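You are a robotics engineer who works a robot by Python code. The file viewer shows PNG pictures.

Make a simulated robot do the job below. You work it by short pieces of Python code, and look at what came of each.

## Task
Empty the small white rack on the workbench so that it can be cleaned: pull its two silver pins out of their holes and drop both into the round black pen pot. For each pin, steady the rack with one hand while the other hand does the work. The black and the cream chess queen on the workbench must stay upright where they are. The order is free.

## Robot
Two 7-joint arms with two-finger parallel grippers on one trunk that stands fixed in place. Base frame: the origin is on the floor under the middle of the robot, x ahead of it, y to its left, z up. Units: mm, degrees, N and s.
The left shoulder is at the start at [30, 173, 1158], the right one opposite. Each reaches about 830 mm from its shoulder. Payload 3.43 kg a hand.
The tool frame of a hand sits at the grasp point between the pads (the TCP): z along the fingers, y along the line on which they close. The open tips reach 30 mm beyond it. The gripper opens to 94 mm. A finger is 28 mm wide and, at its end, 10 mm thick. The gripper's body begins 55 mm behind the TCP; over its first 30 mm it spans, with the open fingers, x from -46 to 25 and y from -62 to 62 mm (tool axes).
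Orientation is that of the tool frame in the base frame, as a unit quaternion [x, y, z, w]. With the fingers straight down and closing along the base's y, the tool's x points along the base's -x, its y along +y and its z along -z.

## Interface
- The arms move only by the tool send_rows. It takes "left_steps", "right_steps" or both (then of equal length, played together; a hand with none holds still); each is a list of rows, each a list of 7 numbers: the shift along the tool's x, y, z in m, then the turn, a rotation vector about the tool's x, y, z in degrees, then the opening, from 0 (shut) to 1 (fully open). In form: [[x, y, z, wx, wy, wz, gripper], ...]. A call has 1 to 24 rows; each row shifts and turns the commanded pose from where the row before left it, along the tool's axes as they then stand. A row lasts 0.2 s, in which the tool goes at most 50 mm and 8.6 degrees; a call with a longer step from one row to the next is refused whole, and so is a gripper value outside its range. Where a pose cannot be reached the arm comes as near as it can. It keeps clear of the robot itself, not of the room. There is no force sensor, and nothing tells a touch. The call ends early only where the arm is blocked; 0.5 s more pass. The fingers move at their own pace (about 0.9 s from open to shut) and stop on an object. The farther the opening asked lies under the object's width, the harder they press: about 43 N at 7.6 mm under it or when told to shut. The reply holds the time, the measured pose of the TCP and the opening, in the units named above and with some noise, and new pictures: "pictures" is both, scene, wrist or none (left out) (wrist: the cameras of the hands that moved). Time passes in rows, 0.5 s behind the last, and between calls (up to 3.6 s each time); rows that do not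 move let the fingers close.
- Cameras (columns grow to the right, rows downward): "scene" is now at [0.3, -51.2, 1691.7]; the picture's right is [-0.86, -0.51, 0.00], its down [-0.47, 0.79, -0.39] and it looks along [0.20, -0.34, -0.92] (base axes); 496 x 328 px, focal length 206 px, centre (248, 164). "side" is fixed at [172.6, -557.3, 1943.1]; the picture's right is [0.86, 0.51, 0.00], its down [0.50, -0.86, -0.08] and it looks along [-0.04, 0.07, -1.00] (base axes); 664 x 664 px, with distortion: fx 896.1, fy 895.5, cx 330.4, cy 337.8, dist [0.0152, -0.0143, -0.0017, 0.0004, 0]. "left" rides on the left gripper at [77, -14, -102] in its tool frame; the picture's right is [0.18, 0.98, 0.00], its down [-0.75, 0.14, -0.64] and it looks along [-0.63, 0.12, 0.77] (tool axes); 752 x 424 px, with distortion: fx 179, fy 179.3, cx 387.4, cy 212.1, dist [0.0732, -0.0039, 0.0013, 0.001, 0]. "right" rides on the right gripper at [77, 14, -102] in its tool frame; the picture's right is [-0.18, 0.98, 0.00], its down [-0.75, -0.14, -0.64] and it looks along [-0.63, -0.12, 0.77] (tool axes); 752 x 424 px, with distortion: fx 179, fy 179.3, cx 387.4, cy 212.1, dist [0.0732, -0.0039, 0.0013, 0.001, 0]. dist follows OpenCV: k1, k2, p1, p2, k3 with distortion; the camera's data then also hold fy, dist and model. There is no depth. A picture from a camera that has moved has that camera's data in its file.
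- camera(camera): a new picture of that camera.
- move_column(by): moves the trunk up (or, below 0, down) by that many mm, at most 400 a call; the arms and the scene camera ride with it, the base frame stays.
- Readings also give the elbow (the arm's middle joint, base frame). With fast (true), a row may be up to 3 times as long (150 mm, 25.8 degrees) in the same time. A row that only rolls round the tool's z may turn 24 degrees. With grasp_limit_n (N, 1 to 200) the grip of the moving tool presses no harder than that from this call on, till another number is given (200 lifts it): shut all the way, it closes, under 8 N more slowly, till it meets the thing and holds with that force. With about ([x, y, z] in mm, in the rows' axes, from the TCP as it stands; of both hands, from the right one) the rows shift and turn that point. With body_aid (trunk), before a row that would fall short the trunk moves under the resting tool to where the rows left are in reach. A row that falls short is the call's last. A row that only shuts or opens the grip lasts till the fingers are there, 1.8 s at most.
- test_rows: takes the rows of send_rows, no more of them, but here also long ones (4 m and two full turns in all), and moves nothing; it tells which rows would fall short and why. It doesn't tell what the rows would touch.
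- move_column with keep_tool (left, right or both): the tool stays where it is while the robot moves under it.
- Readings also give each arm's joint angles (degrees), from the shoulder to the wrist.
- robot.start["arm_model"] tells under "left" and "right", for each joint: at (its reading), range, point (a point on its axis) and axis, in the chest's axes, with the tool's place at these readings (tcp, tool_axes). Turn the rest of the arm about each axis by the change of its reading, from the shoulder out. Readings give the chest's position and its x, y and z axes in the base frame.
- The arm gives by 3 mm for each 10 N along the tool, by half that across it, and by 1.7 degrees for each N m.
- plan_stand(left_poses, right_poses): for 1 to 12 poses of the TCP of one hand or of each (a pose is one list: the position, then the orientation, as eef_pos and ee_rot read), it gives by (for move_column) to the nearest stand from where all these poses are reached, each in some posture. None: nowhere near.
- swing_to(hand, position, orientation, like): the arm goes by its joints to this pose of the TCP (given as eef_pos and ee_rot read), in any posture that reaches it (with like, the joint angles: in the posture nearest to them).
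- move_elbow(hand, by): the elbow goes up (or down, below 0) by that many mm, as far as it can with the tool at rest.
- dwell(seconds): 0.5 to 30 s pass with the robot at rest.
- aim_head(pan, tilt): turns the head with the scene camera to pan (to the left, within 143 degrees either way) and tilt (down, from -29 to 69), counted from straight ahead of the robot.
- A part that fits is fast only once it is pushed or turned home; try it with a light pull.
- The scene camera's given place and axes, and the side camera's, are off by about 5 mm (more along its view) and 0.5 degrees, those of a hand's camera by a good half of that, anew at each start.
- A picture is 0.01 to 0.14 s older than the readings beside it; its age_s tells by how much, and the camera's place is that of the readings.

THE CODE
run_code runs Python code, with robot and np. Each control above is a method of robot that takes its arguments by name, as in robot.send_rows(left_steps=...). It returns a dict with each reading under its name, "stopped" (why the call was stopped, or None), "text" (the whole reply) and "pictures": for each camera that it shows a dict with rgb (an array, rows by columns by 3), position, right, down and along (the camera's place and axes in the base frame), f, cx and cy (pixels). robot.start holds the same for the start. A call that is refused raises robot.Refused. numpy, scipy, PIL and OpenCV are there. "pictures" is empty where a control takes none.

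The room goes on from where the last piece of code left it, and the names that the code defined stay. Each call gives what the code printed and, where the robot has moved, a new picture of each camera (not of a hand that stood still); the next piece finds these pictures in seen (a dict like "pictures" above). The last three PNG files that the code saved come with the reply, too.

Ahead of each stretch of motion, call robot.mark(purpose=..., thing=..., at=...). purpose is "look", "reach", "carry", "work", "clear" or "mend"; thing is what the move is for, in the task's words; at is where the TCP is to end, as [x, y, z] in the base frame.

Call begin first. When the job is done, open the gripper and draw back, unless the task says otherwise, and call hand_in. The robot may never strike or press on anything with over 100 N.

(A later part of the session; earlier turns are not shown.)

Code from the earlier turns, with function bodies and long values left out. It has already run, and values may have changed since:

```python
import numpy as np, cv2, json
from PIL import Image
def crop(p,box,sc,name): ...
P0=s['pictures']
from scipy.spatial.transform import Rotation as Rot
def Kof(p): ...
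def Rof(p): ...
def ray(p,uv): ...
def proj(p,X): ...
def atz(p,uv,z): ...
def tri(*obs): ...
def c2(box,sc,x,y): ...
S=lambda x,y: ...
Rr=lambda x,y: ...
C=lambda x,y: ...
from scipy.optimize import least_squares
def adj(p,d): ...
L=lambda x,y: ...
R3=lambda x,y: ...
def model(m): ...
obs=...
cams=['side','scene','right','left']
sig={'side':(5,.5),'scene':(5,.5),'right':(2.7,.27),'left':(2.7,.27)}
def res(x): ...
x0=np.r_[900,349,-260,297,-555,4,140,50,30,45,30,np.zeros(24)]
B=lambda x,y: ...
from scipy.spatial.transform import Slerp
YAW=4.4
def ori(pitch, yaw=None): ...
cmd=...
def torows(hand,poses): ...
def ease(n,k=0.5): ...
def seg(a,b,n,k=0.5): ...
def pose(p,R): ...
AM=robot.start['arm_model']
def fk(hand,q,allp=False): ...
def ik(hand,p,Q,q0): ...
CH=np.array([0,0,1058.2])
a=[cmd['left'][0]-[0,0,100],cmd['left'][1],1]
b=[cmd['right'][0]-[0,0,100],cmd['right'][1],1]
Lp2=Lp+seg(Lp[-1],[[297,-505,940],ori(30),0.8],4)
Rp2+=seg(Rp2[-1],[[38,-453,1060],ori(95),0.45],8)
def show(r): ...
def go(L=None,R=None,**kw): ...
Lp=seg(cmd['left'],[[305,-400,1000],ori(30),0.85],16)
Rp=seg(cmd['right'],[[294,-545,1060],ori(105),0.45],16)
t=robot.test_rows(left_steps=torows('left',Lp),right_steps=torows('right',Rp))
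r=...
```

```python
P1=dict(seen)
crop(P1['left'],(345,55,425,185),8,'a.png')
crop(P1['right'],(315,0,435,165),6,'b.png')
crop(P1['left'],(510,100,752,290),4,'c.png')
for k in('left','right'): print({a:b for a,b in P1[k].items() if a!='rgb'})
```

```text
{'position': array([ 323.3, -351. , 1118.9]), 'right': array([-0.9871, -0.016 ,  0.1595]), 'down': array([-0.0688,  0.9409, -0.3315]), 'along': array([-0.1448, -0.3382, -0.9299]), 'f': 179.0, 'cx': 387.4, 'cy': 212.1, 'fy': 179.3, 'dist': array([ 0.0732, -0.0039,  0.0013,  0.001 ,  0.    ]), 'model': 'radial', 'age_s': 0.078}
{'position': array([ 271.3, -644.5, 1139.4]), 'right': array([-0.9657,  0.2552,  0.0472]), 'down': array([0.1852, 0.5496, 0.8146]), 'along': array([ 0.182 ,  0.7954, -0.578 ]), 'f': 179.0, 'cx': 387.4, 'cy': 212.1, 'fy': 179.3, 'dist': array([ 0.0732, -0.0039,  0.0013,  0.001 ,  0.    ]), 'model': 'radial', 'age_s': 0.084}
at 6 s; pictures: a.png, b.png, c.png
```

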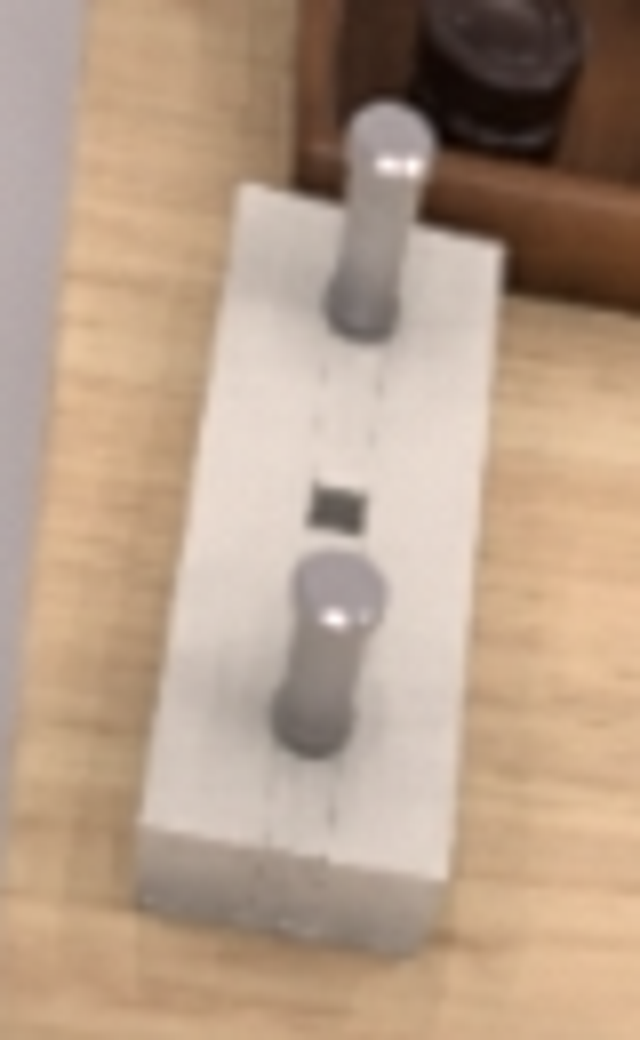

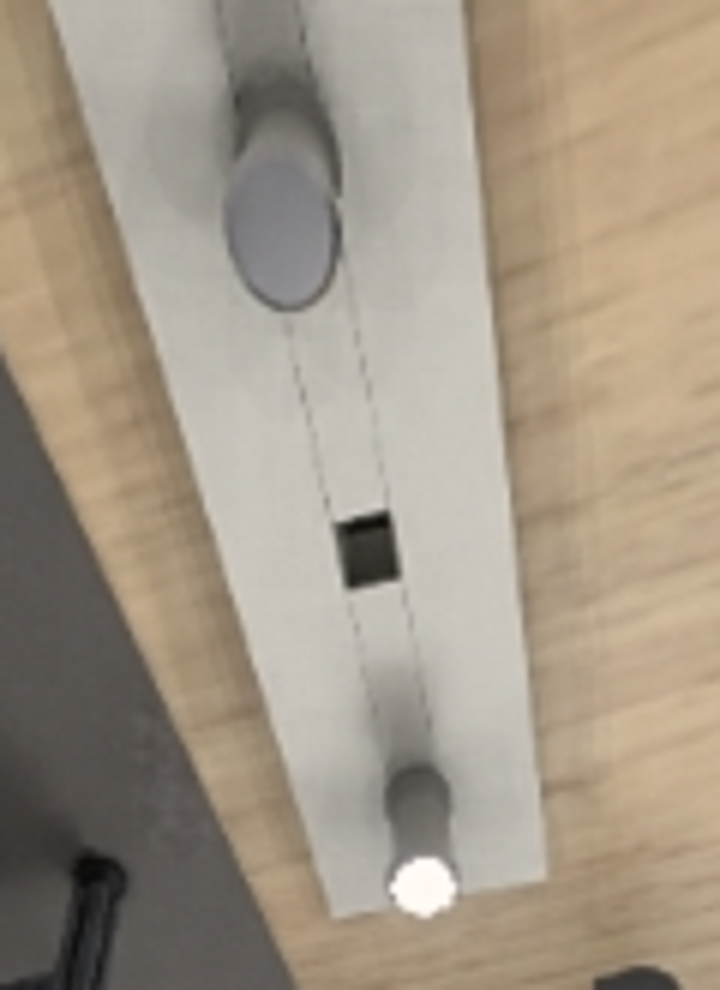

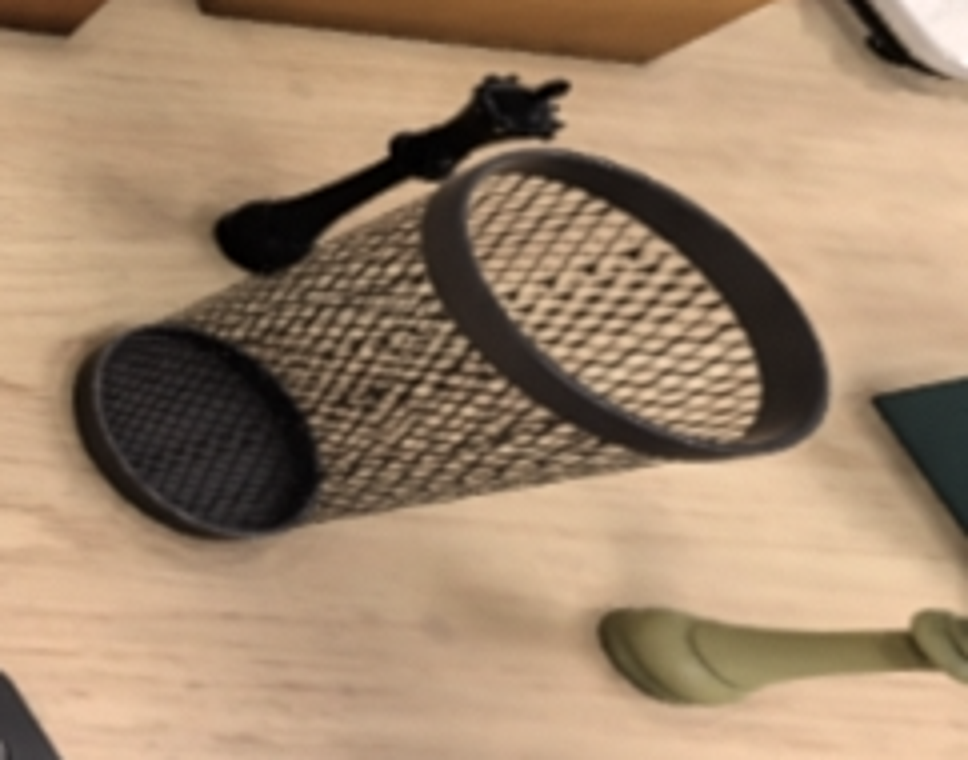

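```python
def adjc(p,d):
    # error in the camera's own axes (shared by all pictures of a hand camera)
    q=dict(p); Rc=Rof(p); q['position']=np.array(p['position'])+Rc.T@d[:3]
    Rn=Rot.from_rotvec(np.radians(d[3:])).as_matrix()@Rc
    q['right'],q['down'],q['along']=Rn; return q
L1=lambda x,y:c2((345,55),8,x,y); R1=lambda x,y:c2((315,0),6,x,y); L1c=lambda x,y:c2((510,100),4,x,y)
OB=[(k,P0[k],n,uv,sg) for k,n,uv,sg in obs]
OB+=[('left',P1['left'],n,L1(*uv),sg) for n,uv,sg in [('no',(138,824),.4),('ni',(450,879),.4),('fo',(239,182),.4),('fi',(508,244),.4),('h',(337,508),.3),('pn',(340,585),.4),('pf',(392,133),.4),('nob',(138,905),.5),('nib',(415,955),.5)]]
OB+=[('right',P1['right'],n,R1(*uv),sg) for n,uv,sg in [('no',(333,918),.4),('ni',(548,878),.4),('h',(368,550),.3),('pn',(423,886),.4),('pf',(283,232),.5)]]
OB+=[('right',P1['right'],'tc',(390.5,221.5),1.0)]
def res(x):
    M=model(x[:11]); r=[]; D={}
    for i,k in enumerate(cams):
        d=x[11+6*i:17+6*i]; D[k]=d; r+=list(d[:3]/sig[k][0])+list(d[3:]/sig[k][1])
    for k,p,n,uv,sg in OB: r+=list((proj(adjc(p,D[k]),M[n])[0]-uv)/(sg*1.3))
    return np.array(r)
so=least_squares(res,x0,loss='soft_l1'); print(so.x[:11].round(1)); print(np.sqrt(np.diag(np.linalg.inv(so.jac.T@so.jac)))[:11].round(1)); print(so.x[11:].reshape(4,6).round(2))
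print([(o[0],o[2],so.fun[24+2*i:26+2*i].round(1).tolist()) for i,o in enumerate(OB) if abs(so.fun[24+2*i:26+2*i]).max()>1.3])
D={k:so.x[11+6*i:17+6*i] for i,k in enumerate(cams)}; M=model(so.x[:11]); zt=so.x[0]
print({k:v.round(1).tolist() for k,v in M.items()})
SC=adjc(P0['side'],D['side']); LC=adjc(P1['left'],D['left']); RC=adjc(P1['right'],D['right'])
print('pot top',tri((SC,B(491,618)),(LC,L1c(635,295))),'pot bottom',tri((SC,B(515,672)),(LC,L1c(205,430))))
print('black top',tri((SC,B(143,800)),(LC,L1c(565,88))))
for pn in('pn','pf'):
    print(pn,'head dia',np.linalg.norm(atz(SC,S(512,291)[1],M[pn][2])-atz(SC,S(593,291)[1],M[pn][2])))
print('dia L',np.linalg.norm(atz(LC,L1(294,580),M['pn'][2])-atz(LC,L1(387,592),M['pn'][2])))
im=np.array(P1['left']['rgb']).astype(np.uint8).copy()
im=cv2.resize(im[55:185,345:425],None,fx=8,fy=8,interpolation=cv2.INTER_CUBIC)
for k,v in M.items():
    u=(proj(LC,v)[0]+.5-[345,55])*8; cv2.circle(im,(int(u[0]),int(u[1])),3,(255,0,0),-1)
Image.fromarray(im).save('a.png')
crop(P1['side'],(455,200,640,405),5,'b.png')
```

```text
[ 900.   349.2 -266.   295.7 -560.8    4.4  141.3   50.3   23.1   45.6
   29.9]
[1.9 1.2 1.5 0.9 0.9 0.2 0.9 0.5 1.2 0.4 0.6]
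[[-1.05  0.1  -6.14  0.11  0.15 -0.34]
 [ 2.17 -1.27 -1.45 -0.31 -0.45 -0.26]
 [-0.93  1.13  2.12  0.05 -0.2  -0.09]
 [ 0.95  0.1   1.48  0.16  0.07  0.13]]
[('side', 'pn', [1.4, -0.3]), ('scene', 'ni', [1.5, 0.7]), ('left', 'no', [-6.1, 0.1]), ('left', 'nob', [2.2, 0.8])]
{'tc': [349.2, -266.0, 900.0], 'ni': [276.0, -488.5, 923.2], 'no': [326.2, -492.3, 923.2], 'fi': [265.3, -629.4, 923.2], 'fo': [315.4, -633.2, 923.2], 'h': [295.7, -560.8, 923.2], 'nib': [276.0, -488.5, 900.0], 'nob': [326.2, -492.3, 900.0], 'fob': [315.4, -633.2, 900.0], 'pn': [299.2, -515.3, 953.0], 'pf': [292.3, -606.3, 953.0]}
pot top (array([  37. , -455.9,  994.2]), [1.0, 1.0]) pot bottom (array([  38.4, -456.2,  905.5]), [1.6, 1.6])
black top (array([ -22.4, -545.3,  975.7]), [0.7, 0.7])
pn head dia 14.903109171089994
pf head dia 14.903109171089994
dia L 13.701533075837252
at 6 s; pictures: a.png, b.png
```

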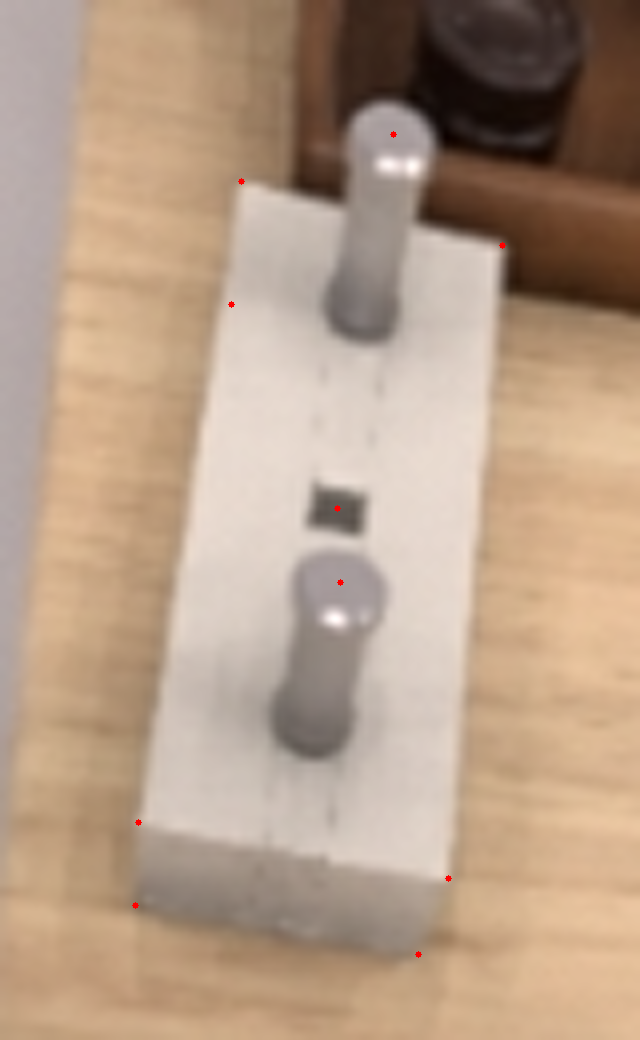

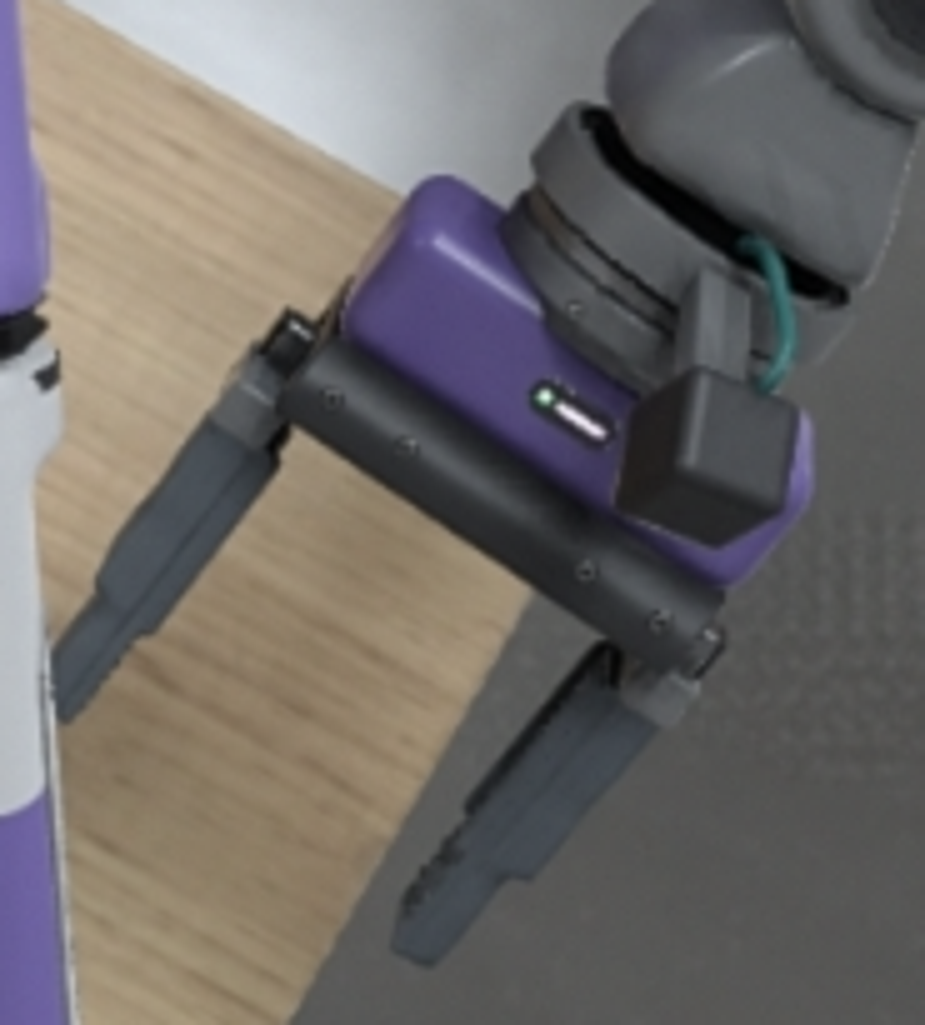

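```python
def overlay(p,box,sc,lines,name):
    im=np.array(p['rgb']).astype(np.uint8)[box[1]:box[3],box[0]:box[2]].copy()
    im=cv2.resize(im,None,fx=sc,fy=sc,interpolation=cv2.INTER_CUBIC)
    im=(255*(im/255.)**0.7).astype(np.uint8)
    for pts,col in lines:
        u=((proj(p,pts)+.5-box[:2])*sc).astype(np.int32); cv2.polylines(im,[u],False,col,1,cv2.LINE_AA)
    Image.fromarray(im).save(name)
def fing(hand,op):
    p,R,_=cmd[hand]; out=[]
    for s in(1,-1):
        y=s*op/2
        out.append((p+R.apply([[14,y,-40],[14,y,30],[-14,y,30],[-14,y,-40]]),(255,0,0)))
        out.append((p+R.apply([[14,y,0],[-14,y,0]]),(0,255,0)))
        out.append((p+R.apply([[14,y,30],[14,y+s*10,30],[-14,y+s*10,30],[-14,y,30]]),(255,255,0)))
    return out
overlay(LC,(260,145,510,275),5,fing('left',79.9),'a.png')
overlay(RC,(300,145,480,265),7,fing('right',41.7),'b.png')
overlay(adjc(P1['side'],D['side']),(455,260,620,405),7,fing('left',79.9),'c.png')
```

```text
at 6 s; pictures: a.png, b.png, c.png
```

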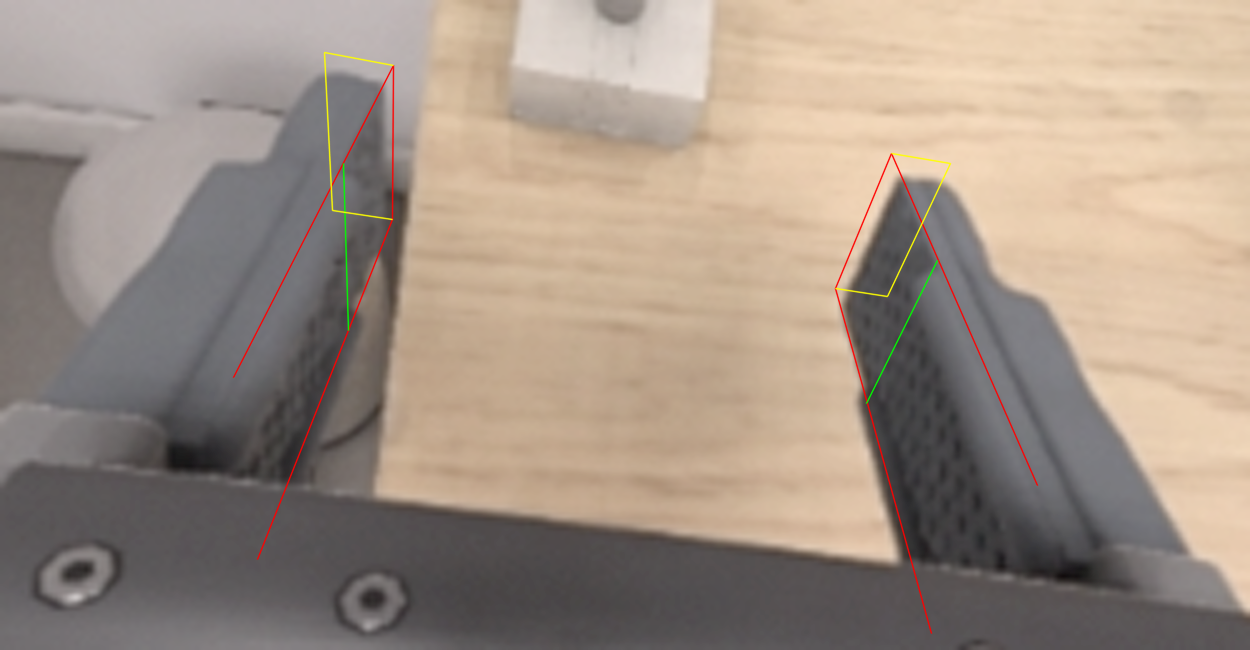

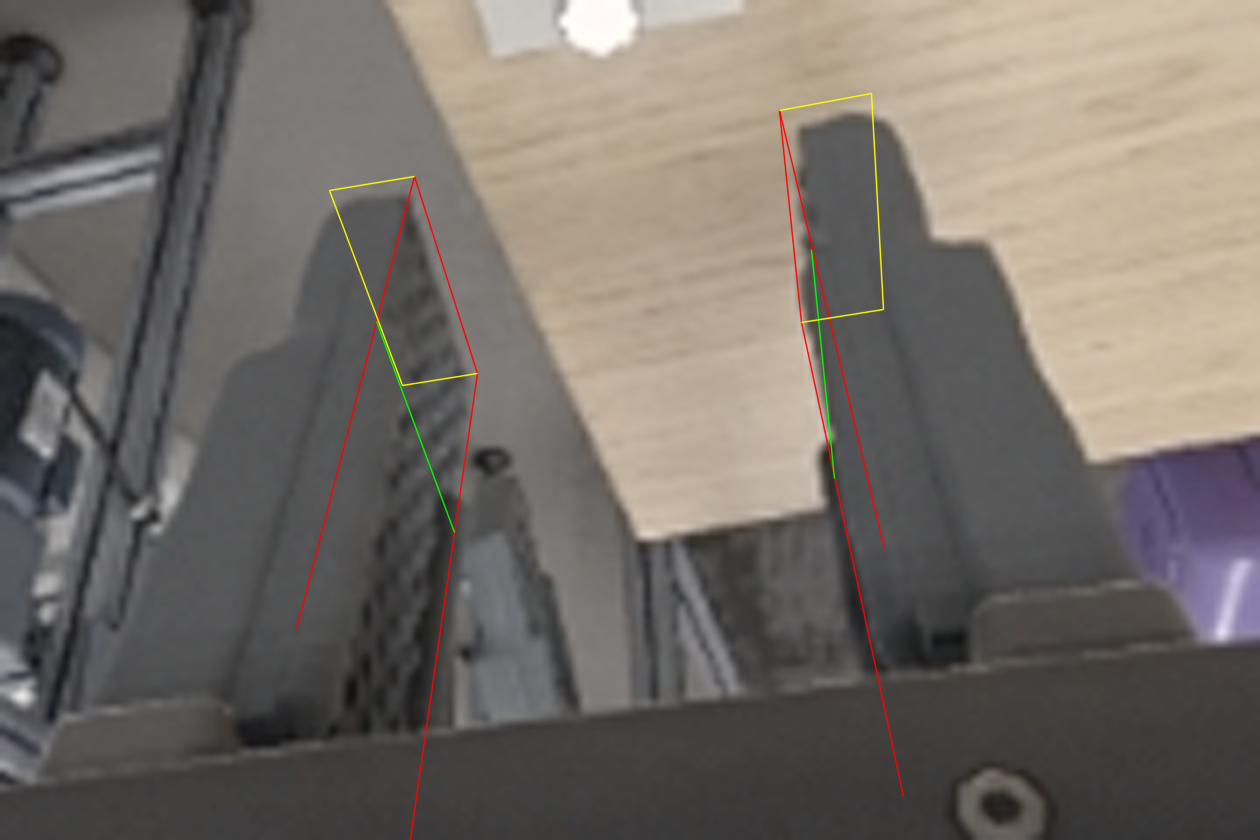

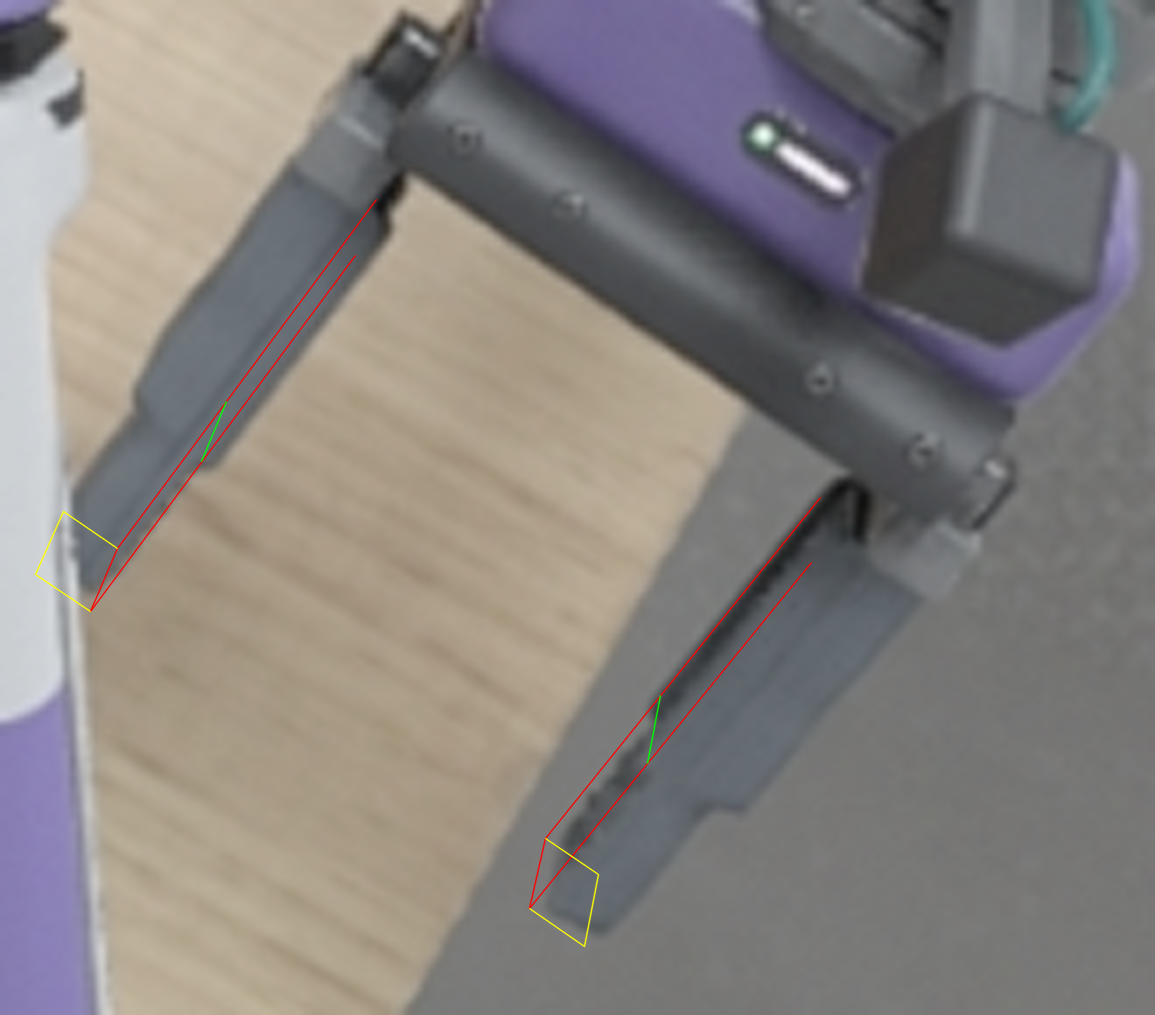

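```python
A=np.array([np.sin(np.radians(YAW)),np.cos(np.radians(YAW)),0]); U=np.array([0,0,1.])
NE=(M['ni']+M['no'])/2; NE[2]=zt
def bez(a,ctrl,b,n,k=0.6):
    pts=[np.array(a[0],float)]+[np.array(c,float) for c in ctrl]+[np.array(b[0],float)]
    ts=np.linspace(0,1,400); from math import comb
    m=len(pts)-1; Cv=sum(comb(m,i)*(ts**i*(1-ts)**(m-i))[:,None]*pts[i] for i in range(m+1))
    ln=np.r_[0,np.cumsum(np.linalg.norm(np.diff(Cv,axis=0),axis=1))]; ln/=ln[-1]
    sl=Slerp([0,1],Rot.concatenate([a[1],b[1]]))
    return [[np.array([np.interp(t,ln,Cv[:,j]) for j in range(3)]),sl(min(t,1)),a[2]+(b[2]-a[2])*t] for t in ease(n,k)]
LG=NE-4*A+29.5*U; QL=ori(25)
QR=ori(110)
def pin_tcp(top): return top-2*U-QR.apply([0,0,15.])   # head 15 mm beyond the TCP, on the fingers' middle line
RG=pin_tcp(M['pn']); print(LG,RG)
Lp=bez(cmd['left'],[LG-QL.apply([0,0,55.])],[LG,QL,0.75],8,0.8)
Rp=seg(cmd['right'],[RG+40*U,QR,0.27],8,0.8)
Lp.append([LG,QL,0.0]); Rp.append(Rp[-1])
t=robot.test_rows(left_steps=torows('left',Lp),right_steps=torows('right',Rp)); print(t['text'])
if t['text']=='every row is in reach':
    robot.mark(purpose='reach',thing='small white rack',at=[float(v) for v in LG.round()])
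    r=go(Lp,Rp)
```

```text
[ 300.80390246 -494.38172628  929.54700413] [ 298.81423455 -520.45286205  965.12970194]
every row is in reach
stopped None
time 9.1
left_eef_pos [300.9, -494.0, 928.6]
left_ee_rot [-0.573, 0.618, -0.365, -0.394]
left_opening 53.7
left_joint angles [-39.6, 85.7, 32.5, 64.7, 48.2, 7.7, 74.7]
right_eef_pos [300.1, -520.1, 1005.3]
right_ee_rot [-0.669, 0.723, 0.119, 0.126]
right_opening 25.1
right_joint angles [43.7, 18.6, -11.6, 82.8, 4.9, 78.1, -141.4]
left_elbow [267.2, -37.5, 1130.1]
right_elbow [125.6, -367.9, 1303.9]
chest position [-0.2, -0.1, 1059.2]
left err [ 0.1  0.4 -0.9] [-0.02  0.02  0.06]
right err [1.3 0.4 0.2] [-0.03  0.2  -0.01]
at 9 s; pictures: scene, right, left, side
```

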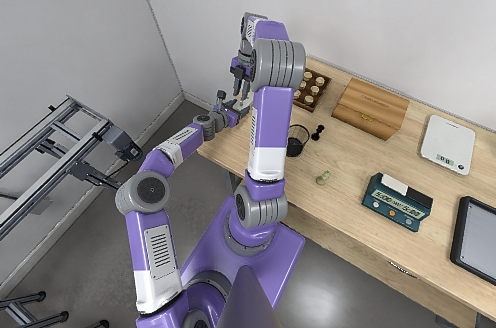

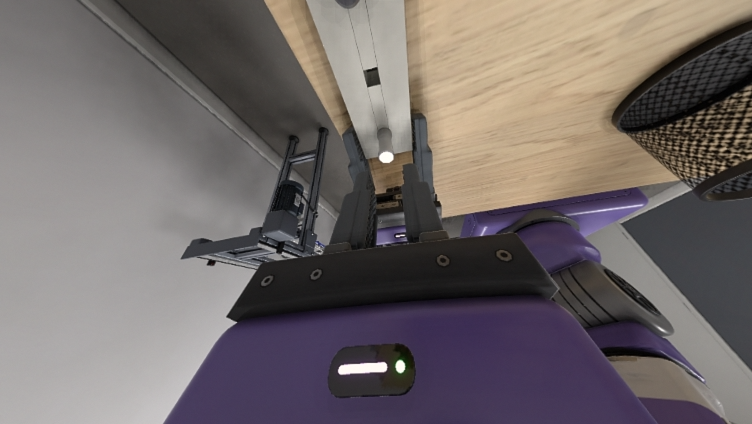

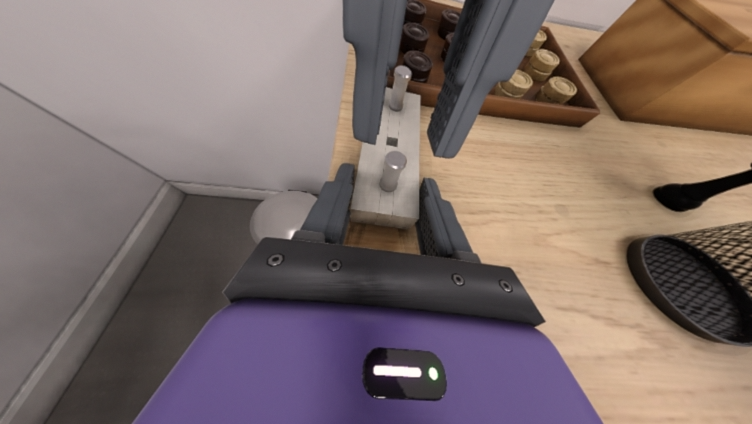

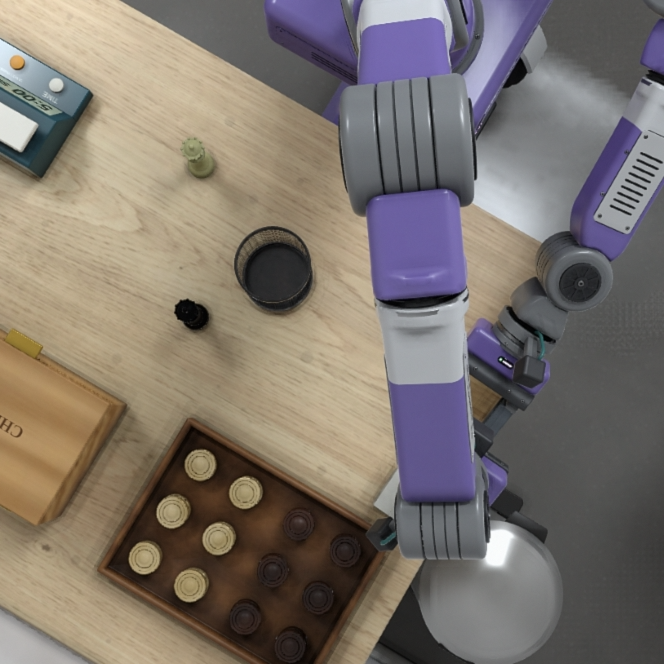

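```python
P2=dict(seen)
c=robot.camera(camera='left'); print(c['text'])
P2['left']=c['pictures']['left']
LC=adjc(P2['left'],D['left']); RC=adjc(P2['right'],D['right'])
def rackl(M): return [(np.array([M[k] for k in('ni','no','fo','fi','ni','nib','nob','no')]),(0,0,255))]+[(np.array([M[k],M[k]-30*U]),(0,160,0)) for k in('pn','pf')]
overlay(LC,(300,50,490,260),5,rackl(M)+fing('left',53.7)+fing('right',25.1),'a.png')
overlay(RC,(320,55,460,245),6,rackl(M),'b.png')
crop(P2['left'],(310,140,470,260),7,'c.png')
```

```text
taken
at 9 s; pictures: a.png, b.png, c.png
```

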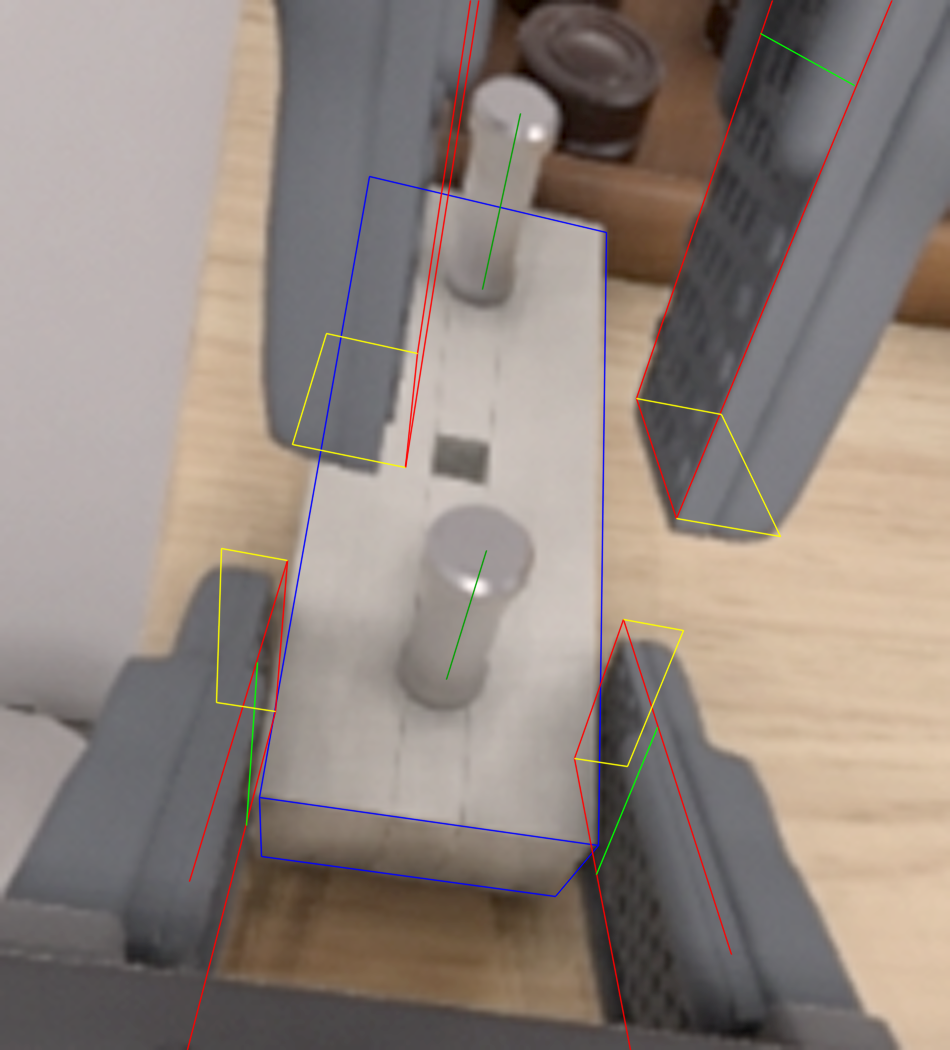

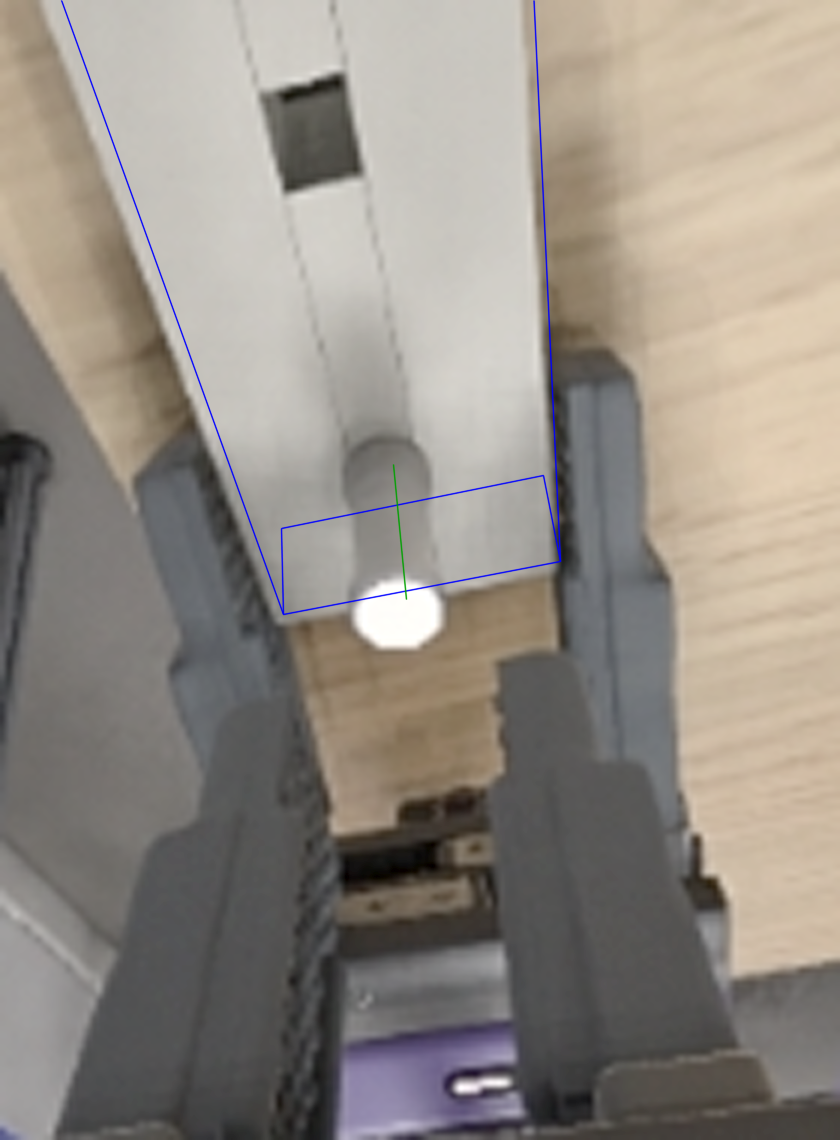

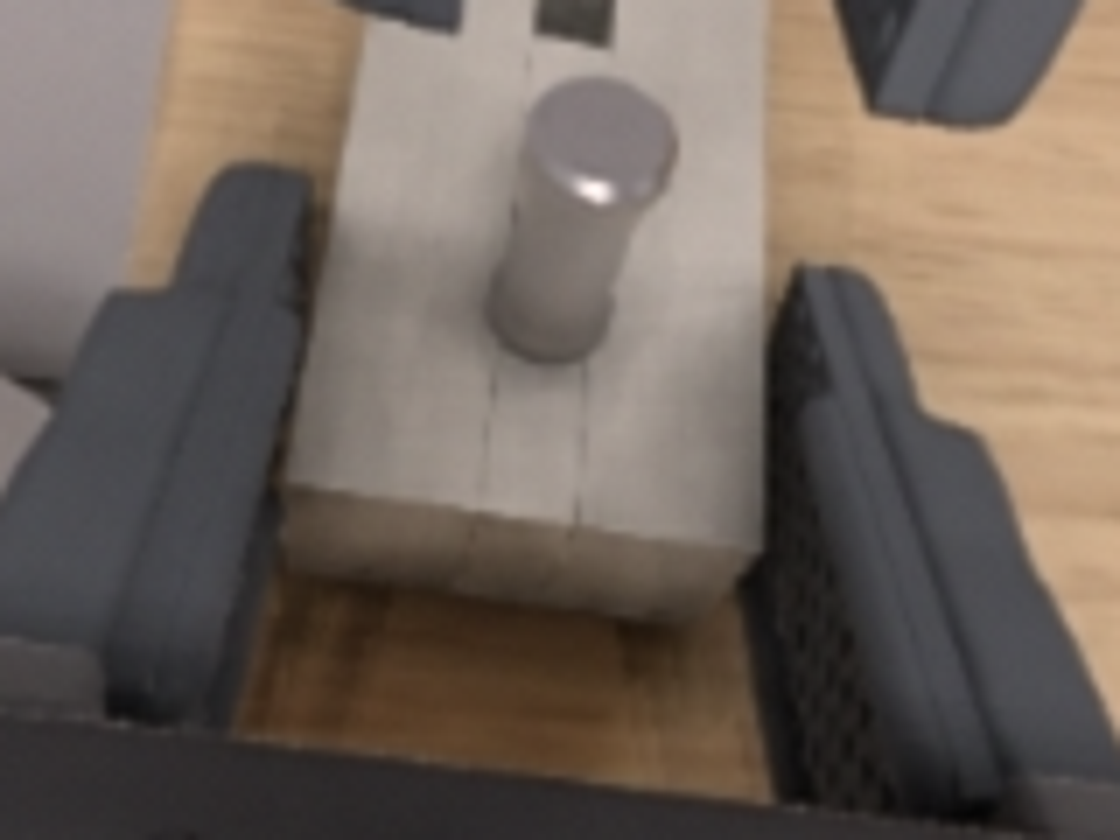

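```python
LG2=LG-26*A+np.array([0.3,0,0])
l0=cmd['left']
Lp=[[l0[0],QL,0.69]]+seg([l0[0],QL,0.69],[LG2,QL,0.69],3,0.7)+[[LG2,QL,0.0]]
r0=cmd['right']; Rp=[[r0[0],QR,0.27]]+[[r0[0],QR,0.22]]*4
Rq=seg(Rp[-1],[RG+2*U,QR,0.22],5)
Rq+=seg(Rq[-1],[RG+60*U,QR,0.22],5)
t=robot.test_rows(left_steps=torows('left',Lp+[Lp[-1]]*10),right_steps=torows('right',Rp+Rq)); print(t['text'])
for d in (34,42,50):
    t=robot.test_rows(left_steps=torows('left',seg(l0,[LG-d*A,QL,0.69],4))); print(d,t['text'])
```

```text
every row is in reach
34 every row is in reach
42 every row is in reach
50 every row is in reach
at 9 s; pictures: scene, side
```

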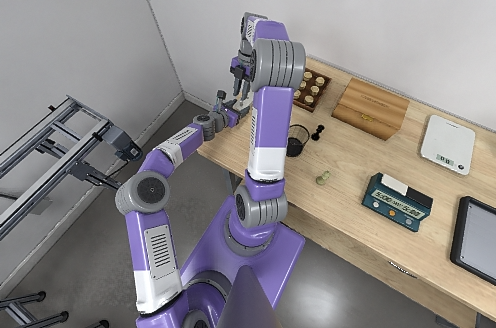

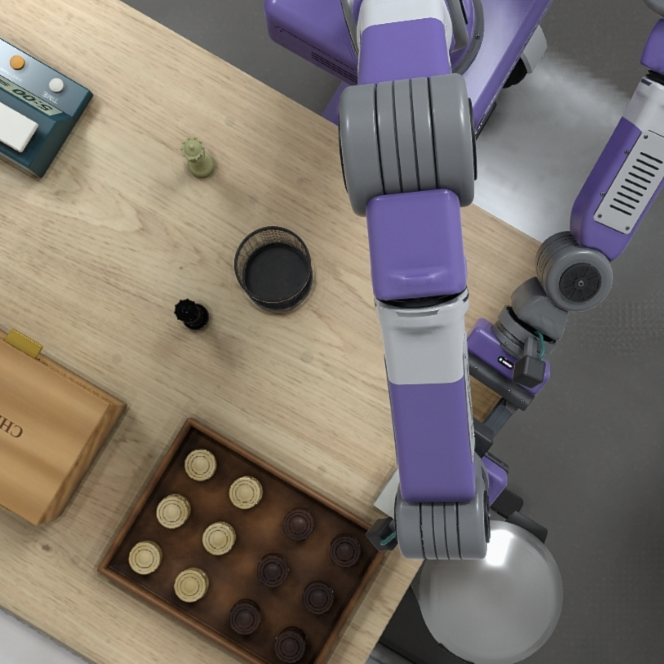

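```python
robot.mark(purpose='mend',thing='small white rack',at=[float(v) for v in LG2.round()])
r=go(Lp,[[r0[0],QR,0.22]]*5)
```

```text
stopped None
time 11.8
left_eef_pos [299.5, -521.5, 928.9]
left_ee_rot [-0.573, 0.619, -0.365, -0.395]
left_opening 53.7
left_joint angles [-46.9, 88.2, 25.1, 54.4, 49.3, 13.3, 81.8]
right_eef_pos [300.1, -520.2, 1005.2]
right_ee_rot [-0.669, 0.723, 0.119, 0.126]
right_opening 21.2
right_joint angles [43.7, 18.6, -11.6, 82.8, 4.9, 78.1, -141.4]
left_elbow [239.5, -64.7, 1122.7]
right_elbow [125.6, -367.9, 1303.9]
chest position [-0.2, -0.1, 1059.2]
left err [ 0.4 -1.2 -0.6] [-0.04  0.05 -0.05]
right err [1.3 0.3 0.1] [-0.03  0.2  -0.01]
at 12 s; pictures: scene, right, left, side
```

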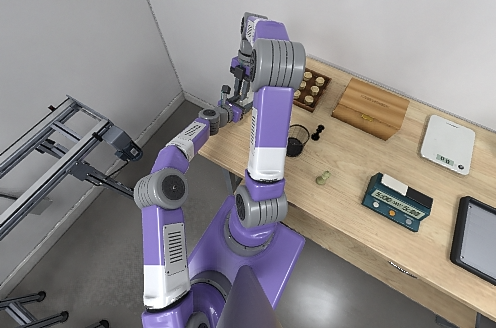

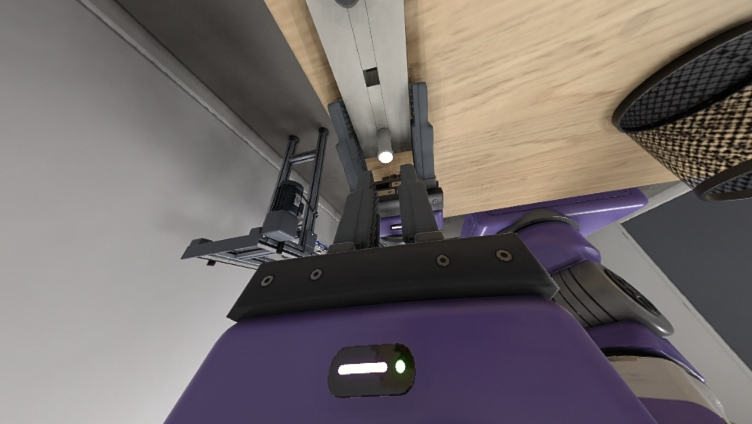

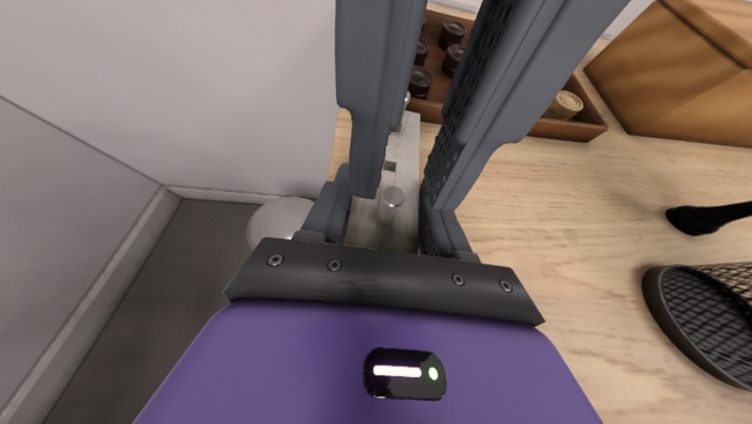

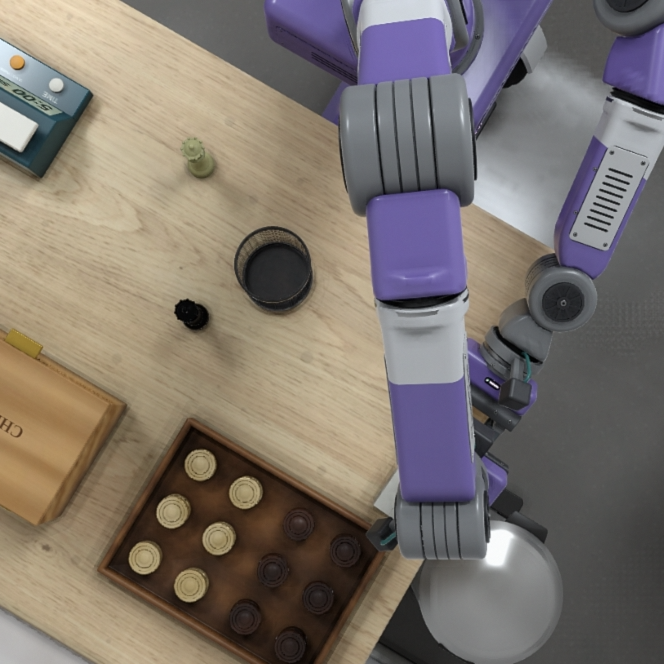

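```python
P3=dict(seen)
LC=adjc(P3['left'],D['left']); RC=adjc(P3['right'],D['right'])
overlay(LC,(310,90,490,260),6,rackl(M)+fing('right',21.2),'a.png')
overlay(RC,(320,55,460,245),6,rackl(M)+fing('right',21.2),'b.png')
```

```text
at 12 s; pictures: a.png, b.png
```

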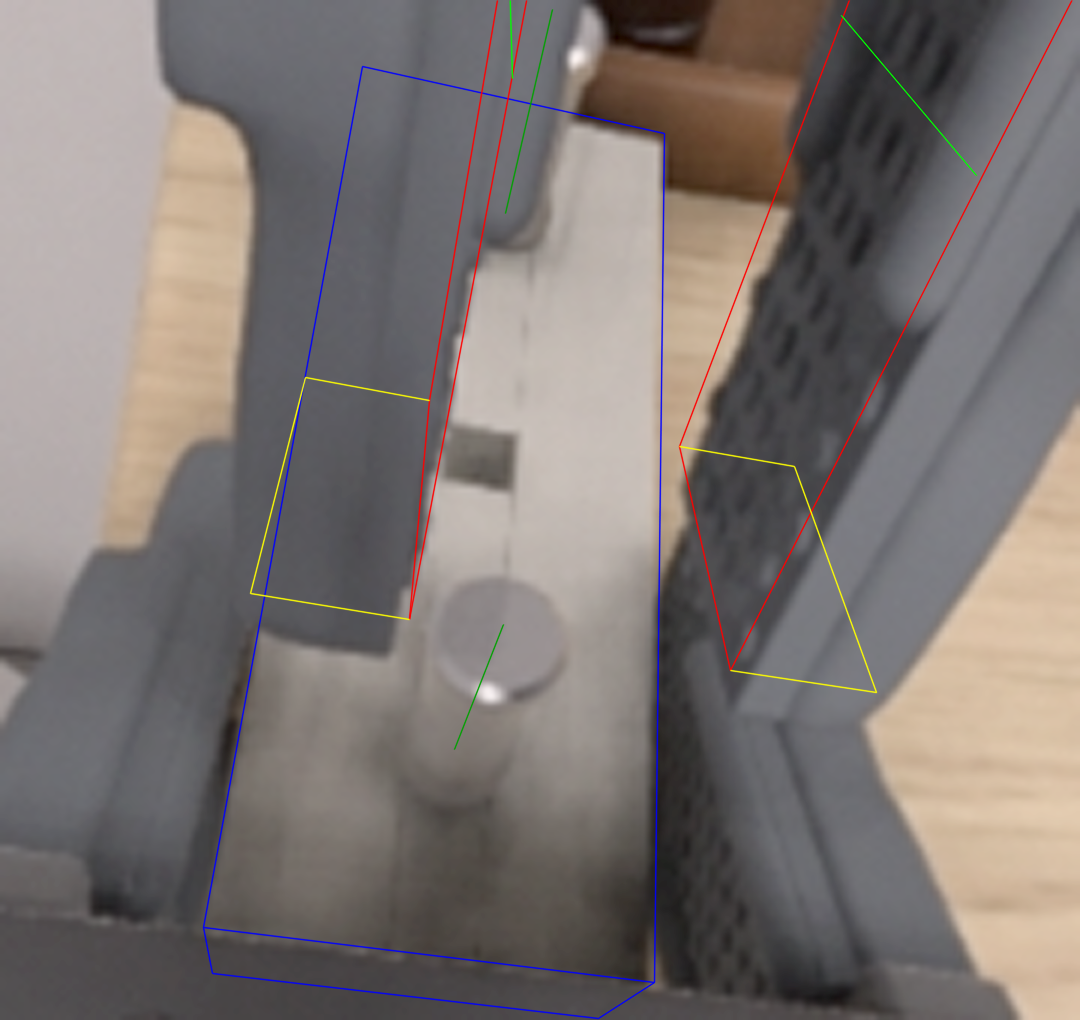

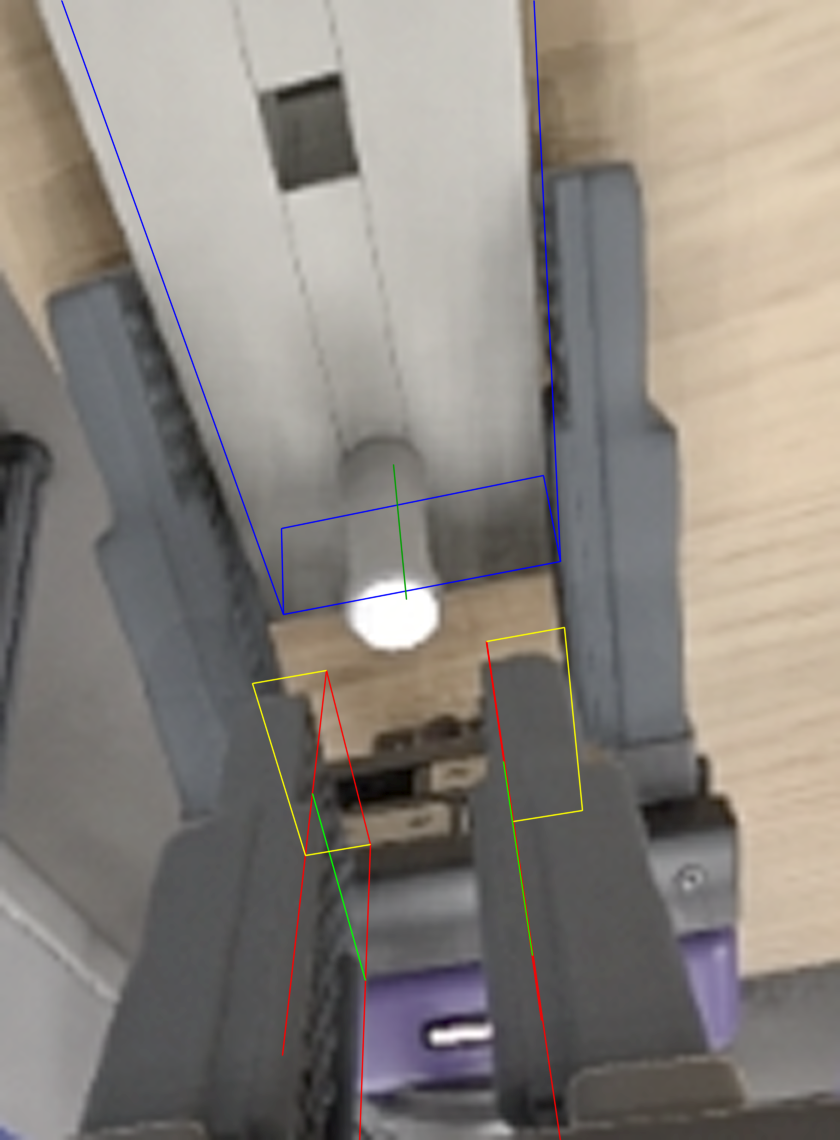

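```python
RG1=RG+1.0*U+np.array([0.1,0,0])
Rp=seg(cmd['right'],[RG1,QR,0.22],5,0.9)+[[RG1,QR,0.0]]
robot.mark(purpose='reach',thing='near silver pin',at=[float(v) for v in RG1.round()])
r=go(None,Rp,pictures='both')
c=robot.camera(camera='left'); crop(c['pictures']['left'],(290,90,510,270),5,'a.png')
crop(r['pictures']['right'],(300,90,480,260),6,'b.png')
```

```text
stopped None
time 14.0
left_eef_pos [299.2, -521.4, 928.9]
left_ee_rot [-0.573, 0.619, -0.365, -0.395]
left_opening 53.7
left_joint angles [-46.9, 88.1, 25.1, 54.4, 49.3, 13.3, 81.8]
right_eef_pos [298.3, -519.6, 966.1]
right_ee_rot [-0.668, 0.723, 0.12, 0.128]
right_opening 12.4
right_joint angles [45.0, 21.4, -11.6, 85.6, 5.6, 72.7, -143.1]
left_elbow [239.1, -66.3, 1123.7]
right_elbow [132.2, -378.9, 1292.9]
chest position [-0.2, 0.0, 1059.2]
left err [ 0.1 -1.1 -0.6] [-0.04  0.05 -0.05]
right err [-0.6  0.9 -0. ] [ 0.22  0.13 -0.1 ]
at 14 s; pictures: scene, right, side, a.png, b.png
```

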